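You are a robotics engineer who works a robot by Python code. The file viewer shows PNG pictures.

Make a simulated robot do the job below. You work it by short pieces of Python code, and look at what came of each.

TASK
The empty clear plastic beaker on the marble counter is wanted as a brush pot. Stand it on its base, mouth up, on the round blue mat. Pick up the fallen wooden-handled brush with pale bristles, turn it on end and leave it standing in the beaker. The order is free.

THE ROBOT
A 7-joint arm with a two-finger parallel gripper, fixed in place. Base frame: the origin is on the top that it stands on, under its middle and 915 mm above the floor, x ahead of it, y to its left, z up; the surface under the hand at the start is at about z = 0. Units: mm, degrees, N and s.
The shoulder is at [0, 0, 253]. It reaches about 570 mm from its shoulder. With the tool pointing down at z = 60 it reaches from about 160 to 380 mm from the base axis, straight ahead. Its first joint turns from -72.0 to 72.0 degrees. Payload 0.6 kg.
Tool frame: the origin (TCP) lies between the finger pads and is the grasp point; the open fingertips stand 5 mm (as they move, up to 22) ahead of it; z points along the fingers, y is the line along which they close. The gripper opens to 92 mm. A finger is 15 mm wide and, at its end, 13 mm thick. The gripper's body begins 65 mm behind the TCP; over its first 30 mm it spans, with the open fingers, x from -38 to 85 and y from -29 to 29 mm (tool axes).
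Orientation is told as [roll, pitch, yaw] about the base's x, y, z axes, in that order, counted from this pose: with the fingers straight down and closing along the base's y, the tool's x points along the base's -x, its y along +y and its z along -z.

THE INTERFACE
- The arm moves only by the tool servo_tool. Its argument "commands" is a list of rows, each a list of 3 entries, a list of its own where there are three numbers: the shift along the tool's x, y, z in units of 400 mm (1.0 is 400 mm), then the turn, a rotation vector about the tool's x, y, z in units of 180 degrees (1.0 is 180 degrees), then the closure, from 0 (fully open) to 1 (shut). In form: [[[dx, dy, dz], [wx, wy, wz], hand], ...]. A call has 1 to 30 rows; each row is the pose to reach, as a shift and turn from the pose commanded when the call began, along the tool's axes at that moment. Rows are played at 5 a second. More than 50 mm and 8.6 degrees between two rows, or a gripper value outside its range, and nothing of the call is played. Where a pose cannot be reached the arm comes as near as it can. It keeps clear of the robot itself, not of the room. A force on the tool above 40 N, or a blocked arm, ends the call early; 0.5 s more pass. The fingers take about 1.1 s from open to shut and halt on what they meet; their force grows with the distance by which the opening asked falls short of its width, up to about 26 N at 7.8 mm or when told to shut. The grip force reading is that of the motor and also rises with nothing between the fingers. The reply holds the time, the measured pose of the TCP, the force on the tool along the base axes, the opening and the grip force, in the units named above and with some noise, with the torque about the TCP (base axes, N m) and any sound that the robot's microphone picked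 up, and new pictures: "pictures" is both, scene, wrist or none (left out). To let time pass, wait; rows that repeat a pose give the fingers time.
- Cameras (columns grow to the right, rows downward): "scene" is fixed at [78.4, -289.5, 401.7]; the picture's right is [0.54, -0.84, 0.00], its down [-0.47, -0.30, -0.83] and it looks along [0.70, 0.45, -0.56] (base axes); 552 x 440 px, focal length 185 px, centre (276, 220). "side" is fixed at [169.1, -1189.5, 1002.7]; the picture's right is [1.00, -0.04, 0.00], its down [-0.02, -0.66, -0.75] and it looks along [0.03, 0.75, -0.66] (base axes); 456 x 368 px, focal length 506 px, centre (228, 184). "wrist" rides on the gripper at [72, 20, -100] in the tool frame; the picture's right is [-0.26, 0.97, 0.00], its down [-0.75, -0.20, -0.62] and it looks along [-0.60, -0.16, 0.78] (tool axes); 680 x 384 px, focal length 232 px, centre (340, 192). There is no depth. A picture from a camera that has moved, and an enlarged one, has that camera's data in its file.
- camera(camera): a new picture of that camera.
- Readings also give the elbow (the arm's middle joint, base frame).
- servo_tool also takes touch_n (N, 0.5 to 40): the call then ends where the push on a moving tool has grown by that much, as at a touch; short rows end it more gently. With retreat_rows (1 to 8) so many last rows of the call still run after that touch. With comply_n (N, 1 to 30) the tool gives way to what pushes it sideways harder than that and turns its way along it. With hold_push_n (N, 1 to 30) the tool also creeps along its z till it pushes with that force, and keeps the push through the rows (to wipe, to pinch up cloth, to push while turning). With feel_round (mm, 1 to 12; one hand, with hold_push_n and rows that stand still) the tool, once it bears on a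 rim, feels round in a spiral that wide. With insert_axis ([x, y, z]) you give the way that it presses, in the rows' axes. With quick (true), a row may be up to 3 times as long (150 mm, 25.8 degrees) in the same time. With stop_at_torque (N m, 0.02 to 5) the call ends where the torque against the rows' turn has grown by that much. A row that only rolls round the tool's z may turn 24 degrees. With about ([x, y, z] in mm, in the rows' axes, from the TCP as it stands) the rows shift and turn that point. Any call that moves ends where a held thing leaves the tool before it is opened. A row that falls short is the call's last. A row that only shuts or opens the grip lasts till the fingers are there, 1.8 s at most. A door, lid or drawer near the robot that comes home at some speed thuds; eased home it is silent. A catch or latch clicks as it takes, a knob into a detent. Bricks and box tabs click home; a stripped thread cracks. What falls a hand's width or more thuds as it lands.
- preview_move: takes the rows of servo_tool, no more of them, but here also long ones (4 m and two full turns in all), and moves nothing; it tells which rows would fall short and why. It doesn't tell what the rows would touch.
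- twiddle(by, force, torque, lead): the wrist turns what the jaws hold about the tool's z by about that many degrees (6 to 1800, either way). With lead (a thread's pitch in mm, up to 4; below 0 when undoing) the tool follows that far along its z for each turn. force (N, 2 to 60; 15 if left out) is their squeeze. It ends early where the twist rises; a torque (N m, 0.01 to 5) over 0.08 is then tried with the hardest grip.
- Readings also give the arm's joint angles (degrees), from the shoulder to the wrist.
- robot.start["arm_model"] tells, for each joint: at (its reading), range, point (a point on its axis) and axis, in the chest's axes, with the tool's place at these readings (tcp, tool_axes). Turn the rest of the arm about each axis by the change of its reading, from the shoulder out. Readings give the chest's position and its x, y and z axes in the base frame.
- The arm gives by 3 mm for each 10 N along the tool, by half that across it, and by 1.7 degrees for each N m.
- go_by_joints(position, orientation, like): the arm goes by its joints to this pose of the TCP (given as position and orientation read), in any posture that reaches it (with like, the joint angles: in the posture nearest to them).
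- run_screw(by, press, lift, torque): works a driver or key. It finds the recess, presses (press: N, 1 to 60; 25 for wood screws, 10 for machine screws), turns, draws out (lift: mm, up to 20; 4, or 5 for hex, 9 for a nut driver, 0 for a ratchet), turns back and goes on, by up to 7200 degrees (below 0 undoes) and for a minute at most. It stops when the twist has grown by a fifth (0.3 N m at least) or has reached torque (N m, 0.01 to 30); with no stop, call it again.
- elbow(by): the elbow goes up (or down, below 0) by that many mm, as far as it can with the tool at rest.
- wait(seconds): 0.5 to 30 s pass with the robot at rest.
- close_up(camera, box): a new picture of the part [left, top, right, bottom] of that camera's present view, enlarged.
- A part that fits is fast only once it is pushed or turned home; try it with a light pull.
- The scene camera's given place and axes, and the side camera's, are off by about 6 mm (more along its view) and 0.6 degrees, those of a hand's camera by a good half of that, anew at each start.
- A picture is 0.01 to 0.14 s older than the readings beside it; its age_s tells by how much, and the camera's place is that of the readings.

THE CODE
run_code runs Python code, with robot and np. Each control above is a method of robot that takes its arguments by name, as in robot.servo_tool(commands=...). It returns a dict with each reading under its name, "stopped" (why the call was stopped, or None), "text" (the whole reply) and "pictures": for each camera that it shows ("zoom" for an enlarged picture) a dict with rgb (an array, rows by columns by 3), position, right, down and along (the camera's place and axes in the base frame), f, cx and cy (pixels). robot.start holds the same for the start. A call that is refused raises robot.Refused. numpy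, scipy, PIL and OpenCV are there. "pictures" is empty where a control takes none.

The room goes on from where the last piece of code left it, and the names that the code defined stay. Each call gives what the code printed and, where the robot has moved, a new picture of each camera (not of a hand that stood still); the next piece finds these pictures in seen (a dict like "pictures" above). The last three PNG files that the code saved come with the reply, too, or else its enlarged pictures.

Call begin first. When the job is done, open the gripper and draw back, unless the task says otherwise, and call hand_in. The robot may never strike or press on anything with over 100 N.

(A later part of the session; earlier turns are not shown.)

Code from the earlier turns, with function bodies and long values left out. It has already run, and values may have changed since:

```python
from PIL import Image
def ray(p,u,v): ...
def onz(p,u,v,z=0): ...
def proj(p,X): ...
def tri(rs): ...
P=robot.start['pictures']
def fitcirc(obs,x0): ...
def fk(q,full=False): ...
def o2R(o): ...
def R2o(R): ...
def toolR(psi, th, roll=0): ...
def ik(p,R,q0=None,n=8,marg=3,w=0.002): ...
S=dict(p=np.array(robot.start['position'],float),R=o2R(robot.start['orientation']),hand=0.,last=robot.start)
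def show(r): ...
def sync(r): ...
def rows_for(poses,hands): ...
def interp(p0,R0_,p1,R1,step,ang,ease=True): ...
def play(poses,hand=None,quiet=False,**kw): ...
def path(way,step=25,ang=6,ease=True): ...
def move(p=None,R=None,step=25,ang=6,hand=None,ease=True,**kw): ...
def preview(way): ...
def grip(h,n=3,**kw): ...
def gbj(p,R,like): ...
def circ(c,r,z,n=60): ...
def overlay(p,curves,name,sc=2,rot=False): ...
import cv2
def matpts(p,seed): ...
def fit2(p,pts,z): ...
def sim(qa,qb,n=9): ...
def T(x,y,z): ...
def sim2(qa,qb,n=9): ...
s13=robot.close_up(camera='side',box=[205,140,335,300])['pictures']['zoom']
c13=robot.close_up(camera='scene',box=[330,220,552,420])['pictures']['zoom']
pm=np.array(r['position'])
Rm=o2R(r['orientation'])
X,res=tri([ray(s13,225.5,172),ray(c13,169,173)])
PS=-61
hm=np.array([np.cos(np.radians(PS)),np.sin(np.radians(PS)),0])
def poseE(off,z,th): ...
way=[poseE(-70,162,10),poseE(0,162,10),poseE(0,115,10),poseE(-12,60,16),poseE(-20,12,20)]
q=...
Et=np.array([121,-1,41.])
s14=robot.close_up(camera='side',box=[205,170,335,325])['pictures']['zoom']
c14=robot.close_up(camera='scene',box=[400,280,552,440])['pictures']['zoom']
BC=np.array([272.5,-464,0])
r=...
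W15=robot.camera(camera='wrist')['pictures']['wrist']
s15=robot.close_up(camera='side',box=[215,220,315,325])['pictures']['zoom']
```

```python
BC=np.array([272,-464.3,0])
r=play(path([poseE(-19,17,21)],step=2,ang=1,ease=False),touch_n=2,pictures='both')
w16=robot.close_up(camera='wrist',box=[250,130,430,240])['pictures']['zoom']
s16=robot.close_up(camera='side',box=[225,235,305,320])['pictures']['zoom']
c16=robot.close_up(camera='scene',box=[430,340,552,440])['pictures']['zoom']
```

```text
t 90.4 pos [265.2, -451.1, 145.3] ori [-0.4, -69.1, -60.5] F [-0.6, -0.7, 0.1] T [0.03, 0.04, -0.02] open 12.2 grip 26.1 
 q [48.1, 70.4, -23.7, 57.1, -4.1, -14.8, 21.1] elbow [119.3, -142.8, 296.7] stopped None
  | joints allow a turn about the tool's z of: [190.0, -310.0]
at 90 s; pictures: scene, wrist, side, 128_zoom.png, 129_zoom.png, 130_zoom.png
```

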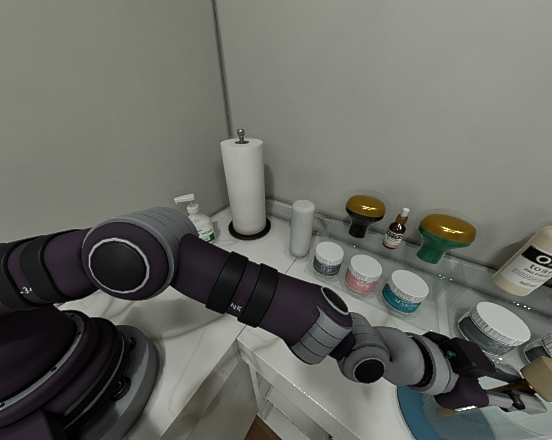

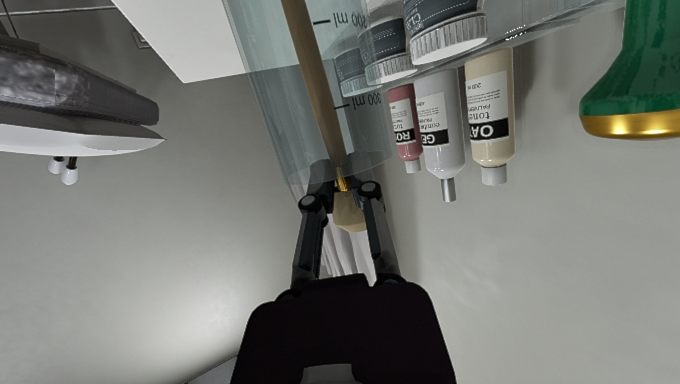

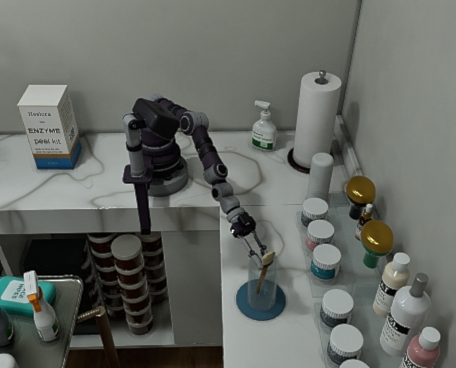

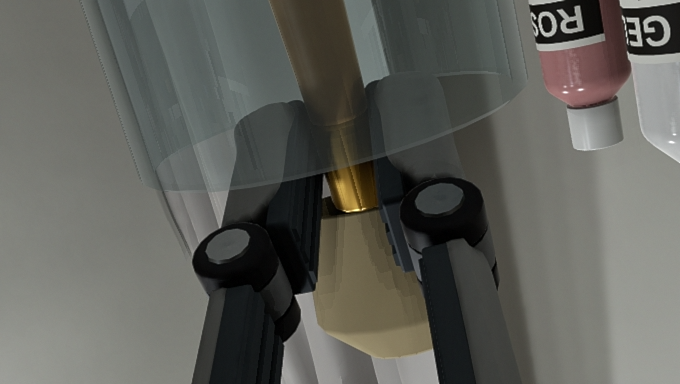

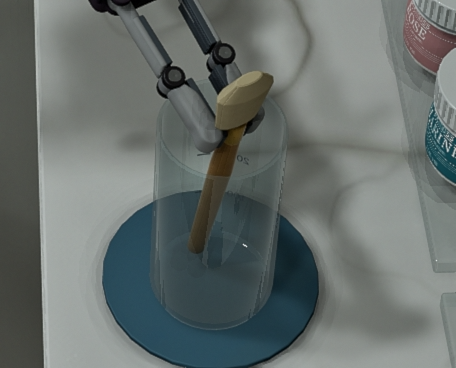

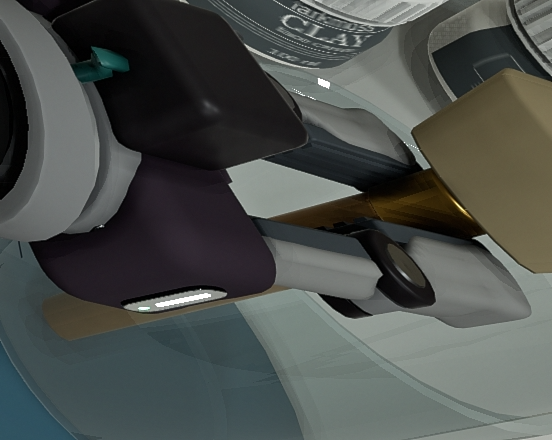

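```python
r=move(S['p']+[0,0,-3.8],step=0.8,ease=False,touch_n=1.8)
r=robot.wait(seconds=0.6);show(r)
w17=robot.close_up(camera='wrist',box=[250,130,430,240])['pictures']['zoom']
s17=robot.close_up(camera='side',box=[225,235,305,320])['pictures']['zoom']
```

```text
t 91.8 pos [266.4, -451.8, 141.5] ori [-0.6, -69.2, -60.2] F [-0.6, -0.4, 0.2] T [0.01, 0.01, -0.01] open 12.2 grip 25.3 
 q [48.2, 71.1, -23.6, 56.8, -3.8, -15.2, 21.2] elbow [120.5, -142.4, 295.5] stopped None
  | joints allow a turn about the tool's z of: [190.0, -310.0]
t 92.4 pos [266.4, -451.8, 141.4] ori [-0.6, -69.2, -60.2] F [0.2, -0.3, 0.3] T [0.02, -0.01, 0.0] open 12.2 grip 26.0 
 q [48.2, 71.1, -23.6, 56.8, -3.8, -15.2, 21.2] elbow [120.5, -142.4, 295.5] stopped None
  | mean force: [0.48, 0.04, -0.34]
at 92 s; pictures: scene, wrist, side, 134_zoom.png, 135_zoom.png
```

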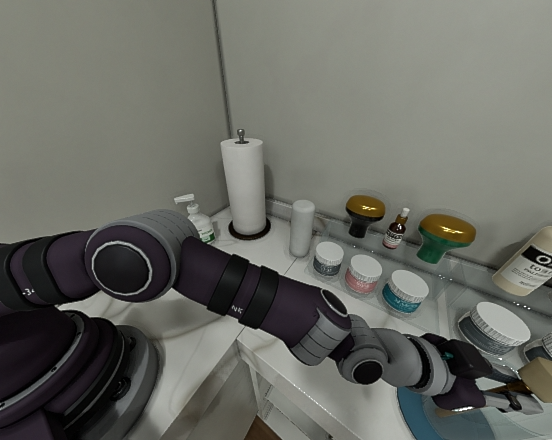

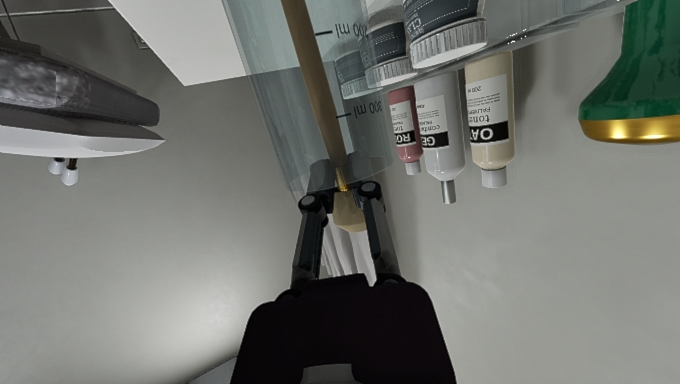

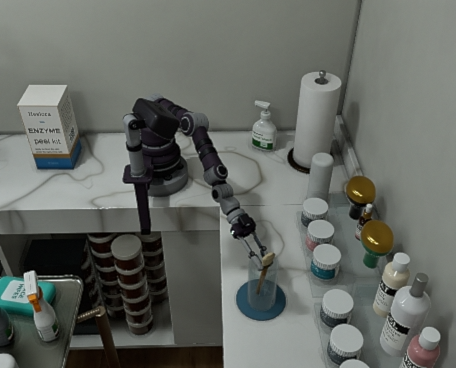

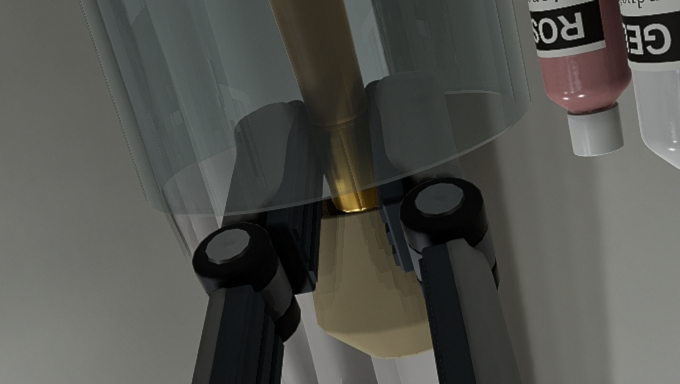

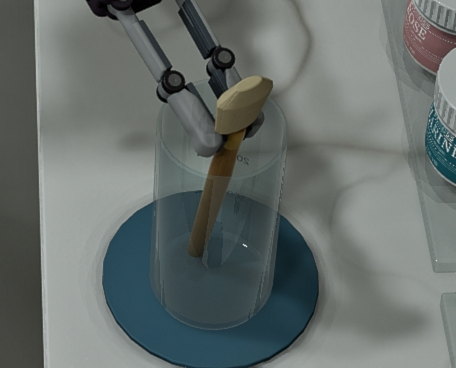

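```python
r=grip(0.90,3,quiet=True)
r=grip(0.83,4)
r=robot.wait(seconds=1);show(r)
w18=robot.close_up(camera='wrist',box=[250,130,430,240])['pictures']['zoom']
s18=robot.close_up(camera='side',box=[225,235,305,320])['pictures']['zoom']
```

```text
t 94.2 pos [266.4, -451.8, 141.4] ori [-0.6, -69.2, -60.2] F [0.1, -0.7, -0.3] T [0.0, 0.0, -0.03] open 15.7 grip 0.0 
 q [48.2, 71.2, -23.6, 56.8, -3.8, -15.2, 21.2] elbow [120.5, -142.4, 295.5] stopped None
  | mean force: [0.15, 0.28, -0.3]
  | joints allow a turn about the tool's z of: [190.0, -310.0]
t 95.2 pos [266.4, -451.8, 141.4] ori [-0.6, -69.2, -60.2] F [-0.1, -0.2, -0.3] T [0.01, -0.01, 0.0] open 15.7 grip 0.1 
 q [48.2, 71.2, -23.6, 56.8, -3.8, -15.2, 21.2] elbow [120.5, -142.4, 295.5] stopped None
  | mean force: [0.21, -0.02, 0.08]
at 95 s; pictures: scene, wrist, side, 140_zoom.png, 141_zoom.png
```

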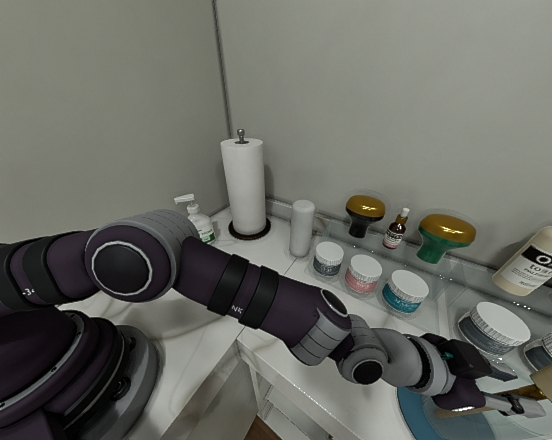

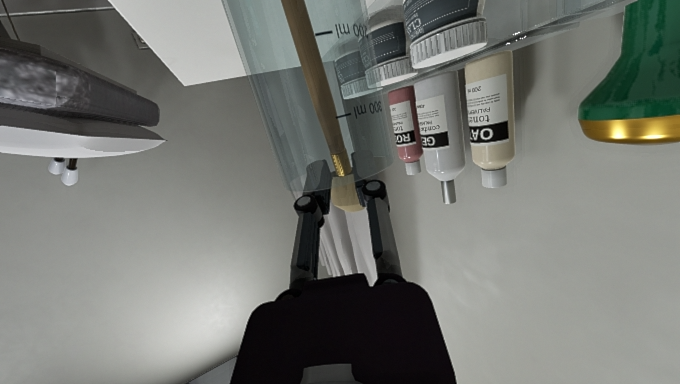

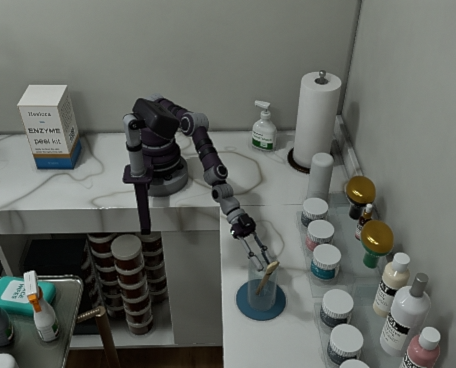

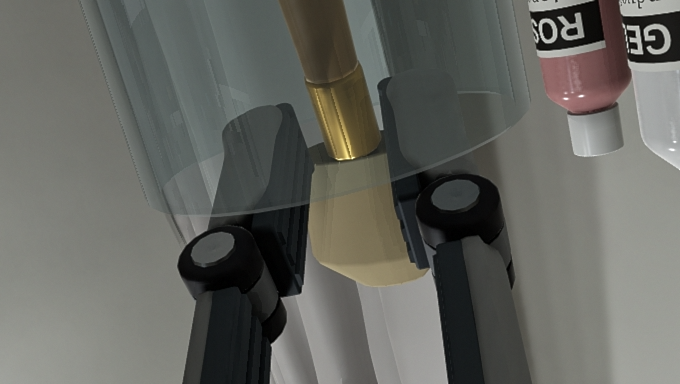

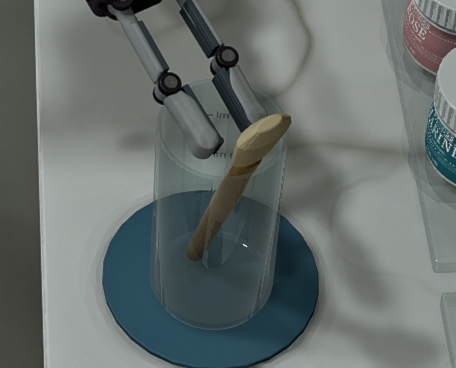

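```python
r=move(S['p']+[0,0,28]-hm*3,step=4,quiet=True)
r=move(S['p']+[0,0,20]-hm*50,step=10,quiet=True)
r=move((255,-290,190),toolR(-62,25),step=15,ang=3)
r=grip(0.0,3,quiet=True)
r=robot.wait(seconds=3);show(r)
f1=robot.close_up(camera='side',box=[215,230,310,328])['pictures']['zoom']
f2=robot.close_up(camera='wrist',box=[170,0,430,150])['pictures']['zoom']
Image.fromarray(f1['rgb']).resize((912,736),Image.LANCZOS).save('f1.png')
Image.fromarray(f2['rgb']).rotate(180).save('f2.png')
```

```text
t 102.4 pos [255.9, -289.3, 190.3] ori [-0.1, -65.1, -61.6] F [0.2, 0.6, -0.5] T [-0.02, 0.03, 0.03] open 15.7 grip 0.1 
 q [17.7, 29.0, -19.8, 120.4, 21.6, -25.7, 30.4] elbow [104.2, -42.0, 409.9] stopped None
  | joints allow a turn about the tool's z of: [140.0, -210.0]
t 107.2 pos [256.0, -289.0, 190.3] ori [-0.1, -65.1, -61.6] F [0.6, -0.6, 0.3] T [0.0, 0.0, 0.0] open 91.5 grip 0.0 
 q [17.7, 29.0, -19.7, 120.5, 21.7, -25.7, 30.5] elbow [104.2, -42.0, 409.9] stopped None
  | mean force: [0.04, -0.26, -0.01]
at 107 s; pictures: scene, wrist, side, f1.png, f2.png
```

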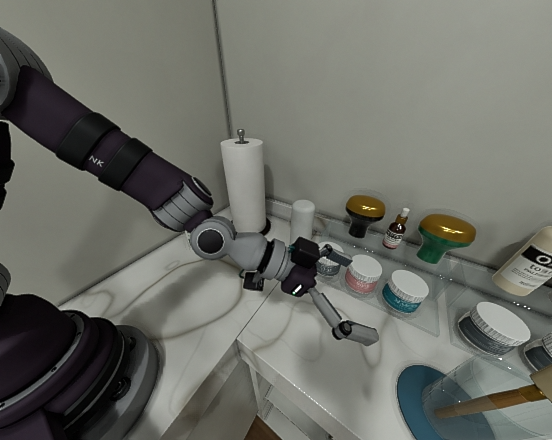

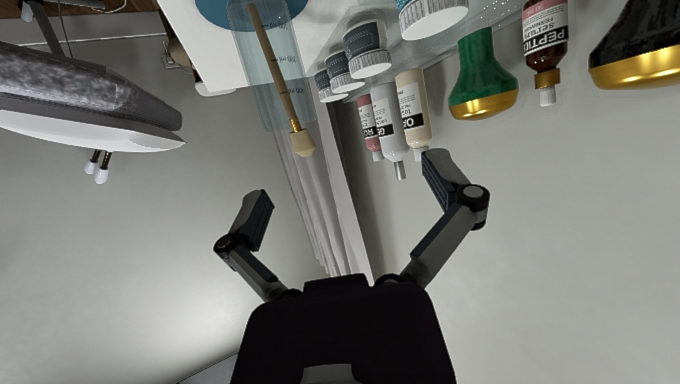

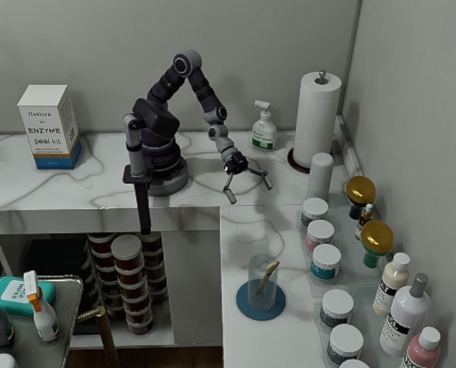

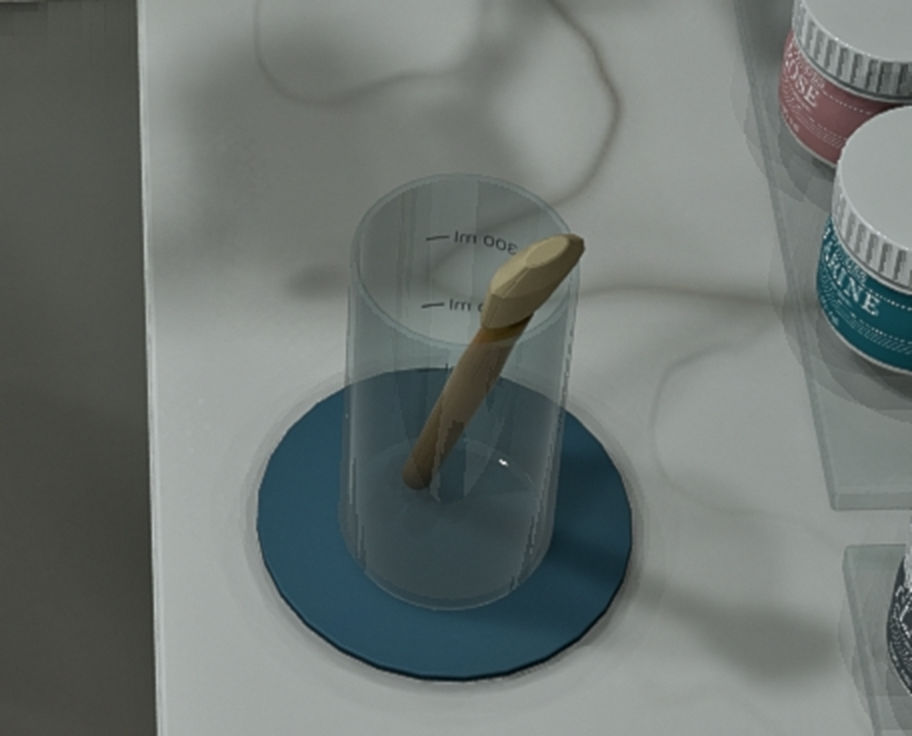

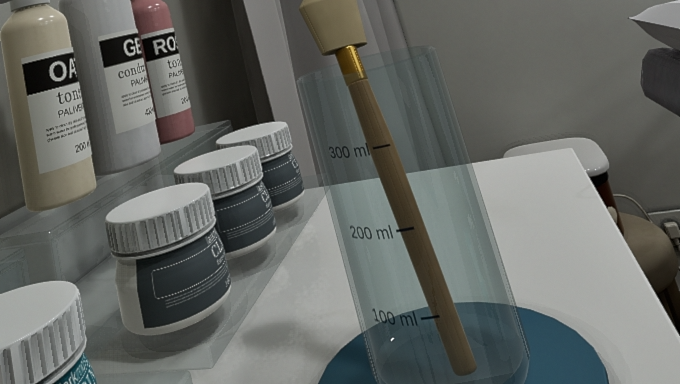

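```python
r=robot.wait(seconds=3)
f3=robot.close_up(camera='side',box=[215,230,310,328])['pictures']['zoom']
d=np.abs(cv2.GaussianBlur(f3['rgb'],(5,5),0).astype(int)-cv2.GaussianBlur(f1['rgb'],(5,5),0)).max(2);print('change at beaker',d.max(),(d>25).sum())
now=robot.camera(camera='side')['pictures']['side']['rgb'];st=P['side']['rgb']
df=np.abs(now.astype(int)-st).max(2).clip(0,85)*3
Image.fromarray(np.hstack([st,now,np.dstack([df]*3).astype(np.uint8)])).save('cmp.png')
```

```text
change at beaker 2 0
at 110 s; pictures: scene, wrist, side, cmp.png
```

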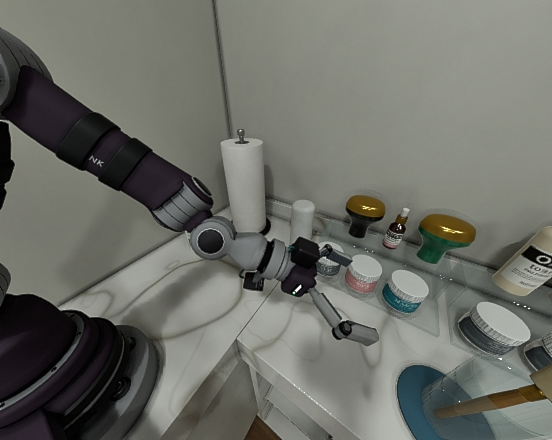

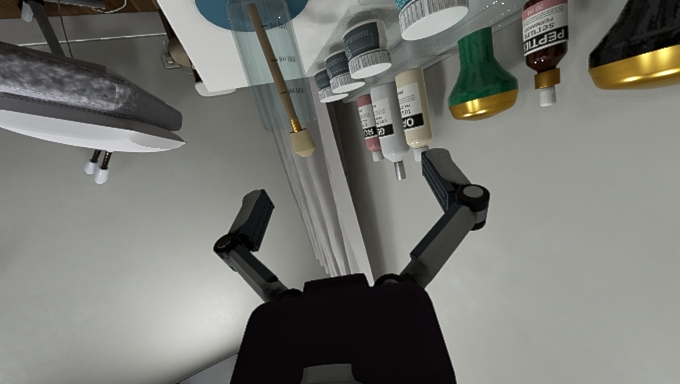

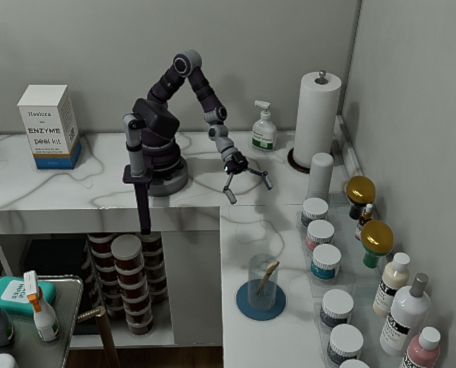

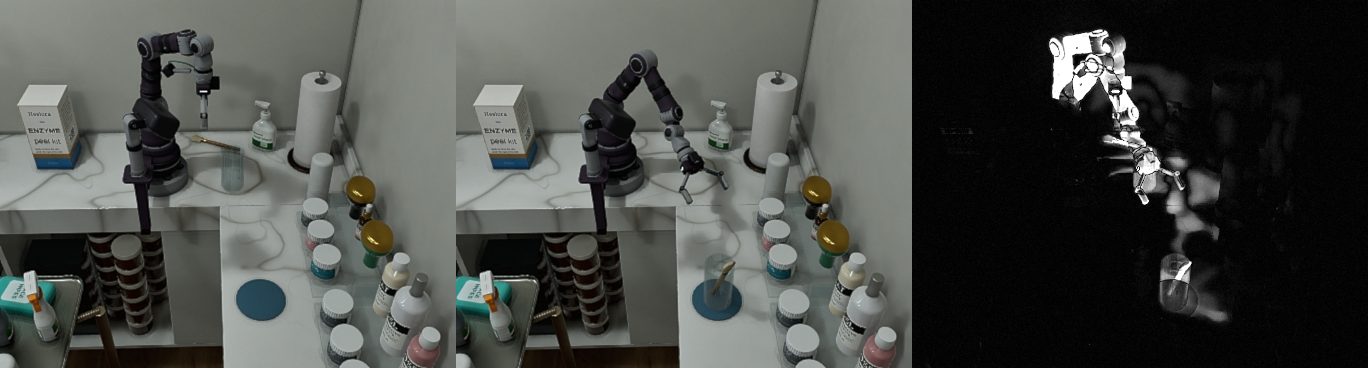

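Request:
hand_in()

```text
Handed in.
```

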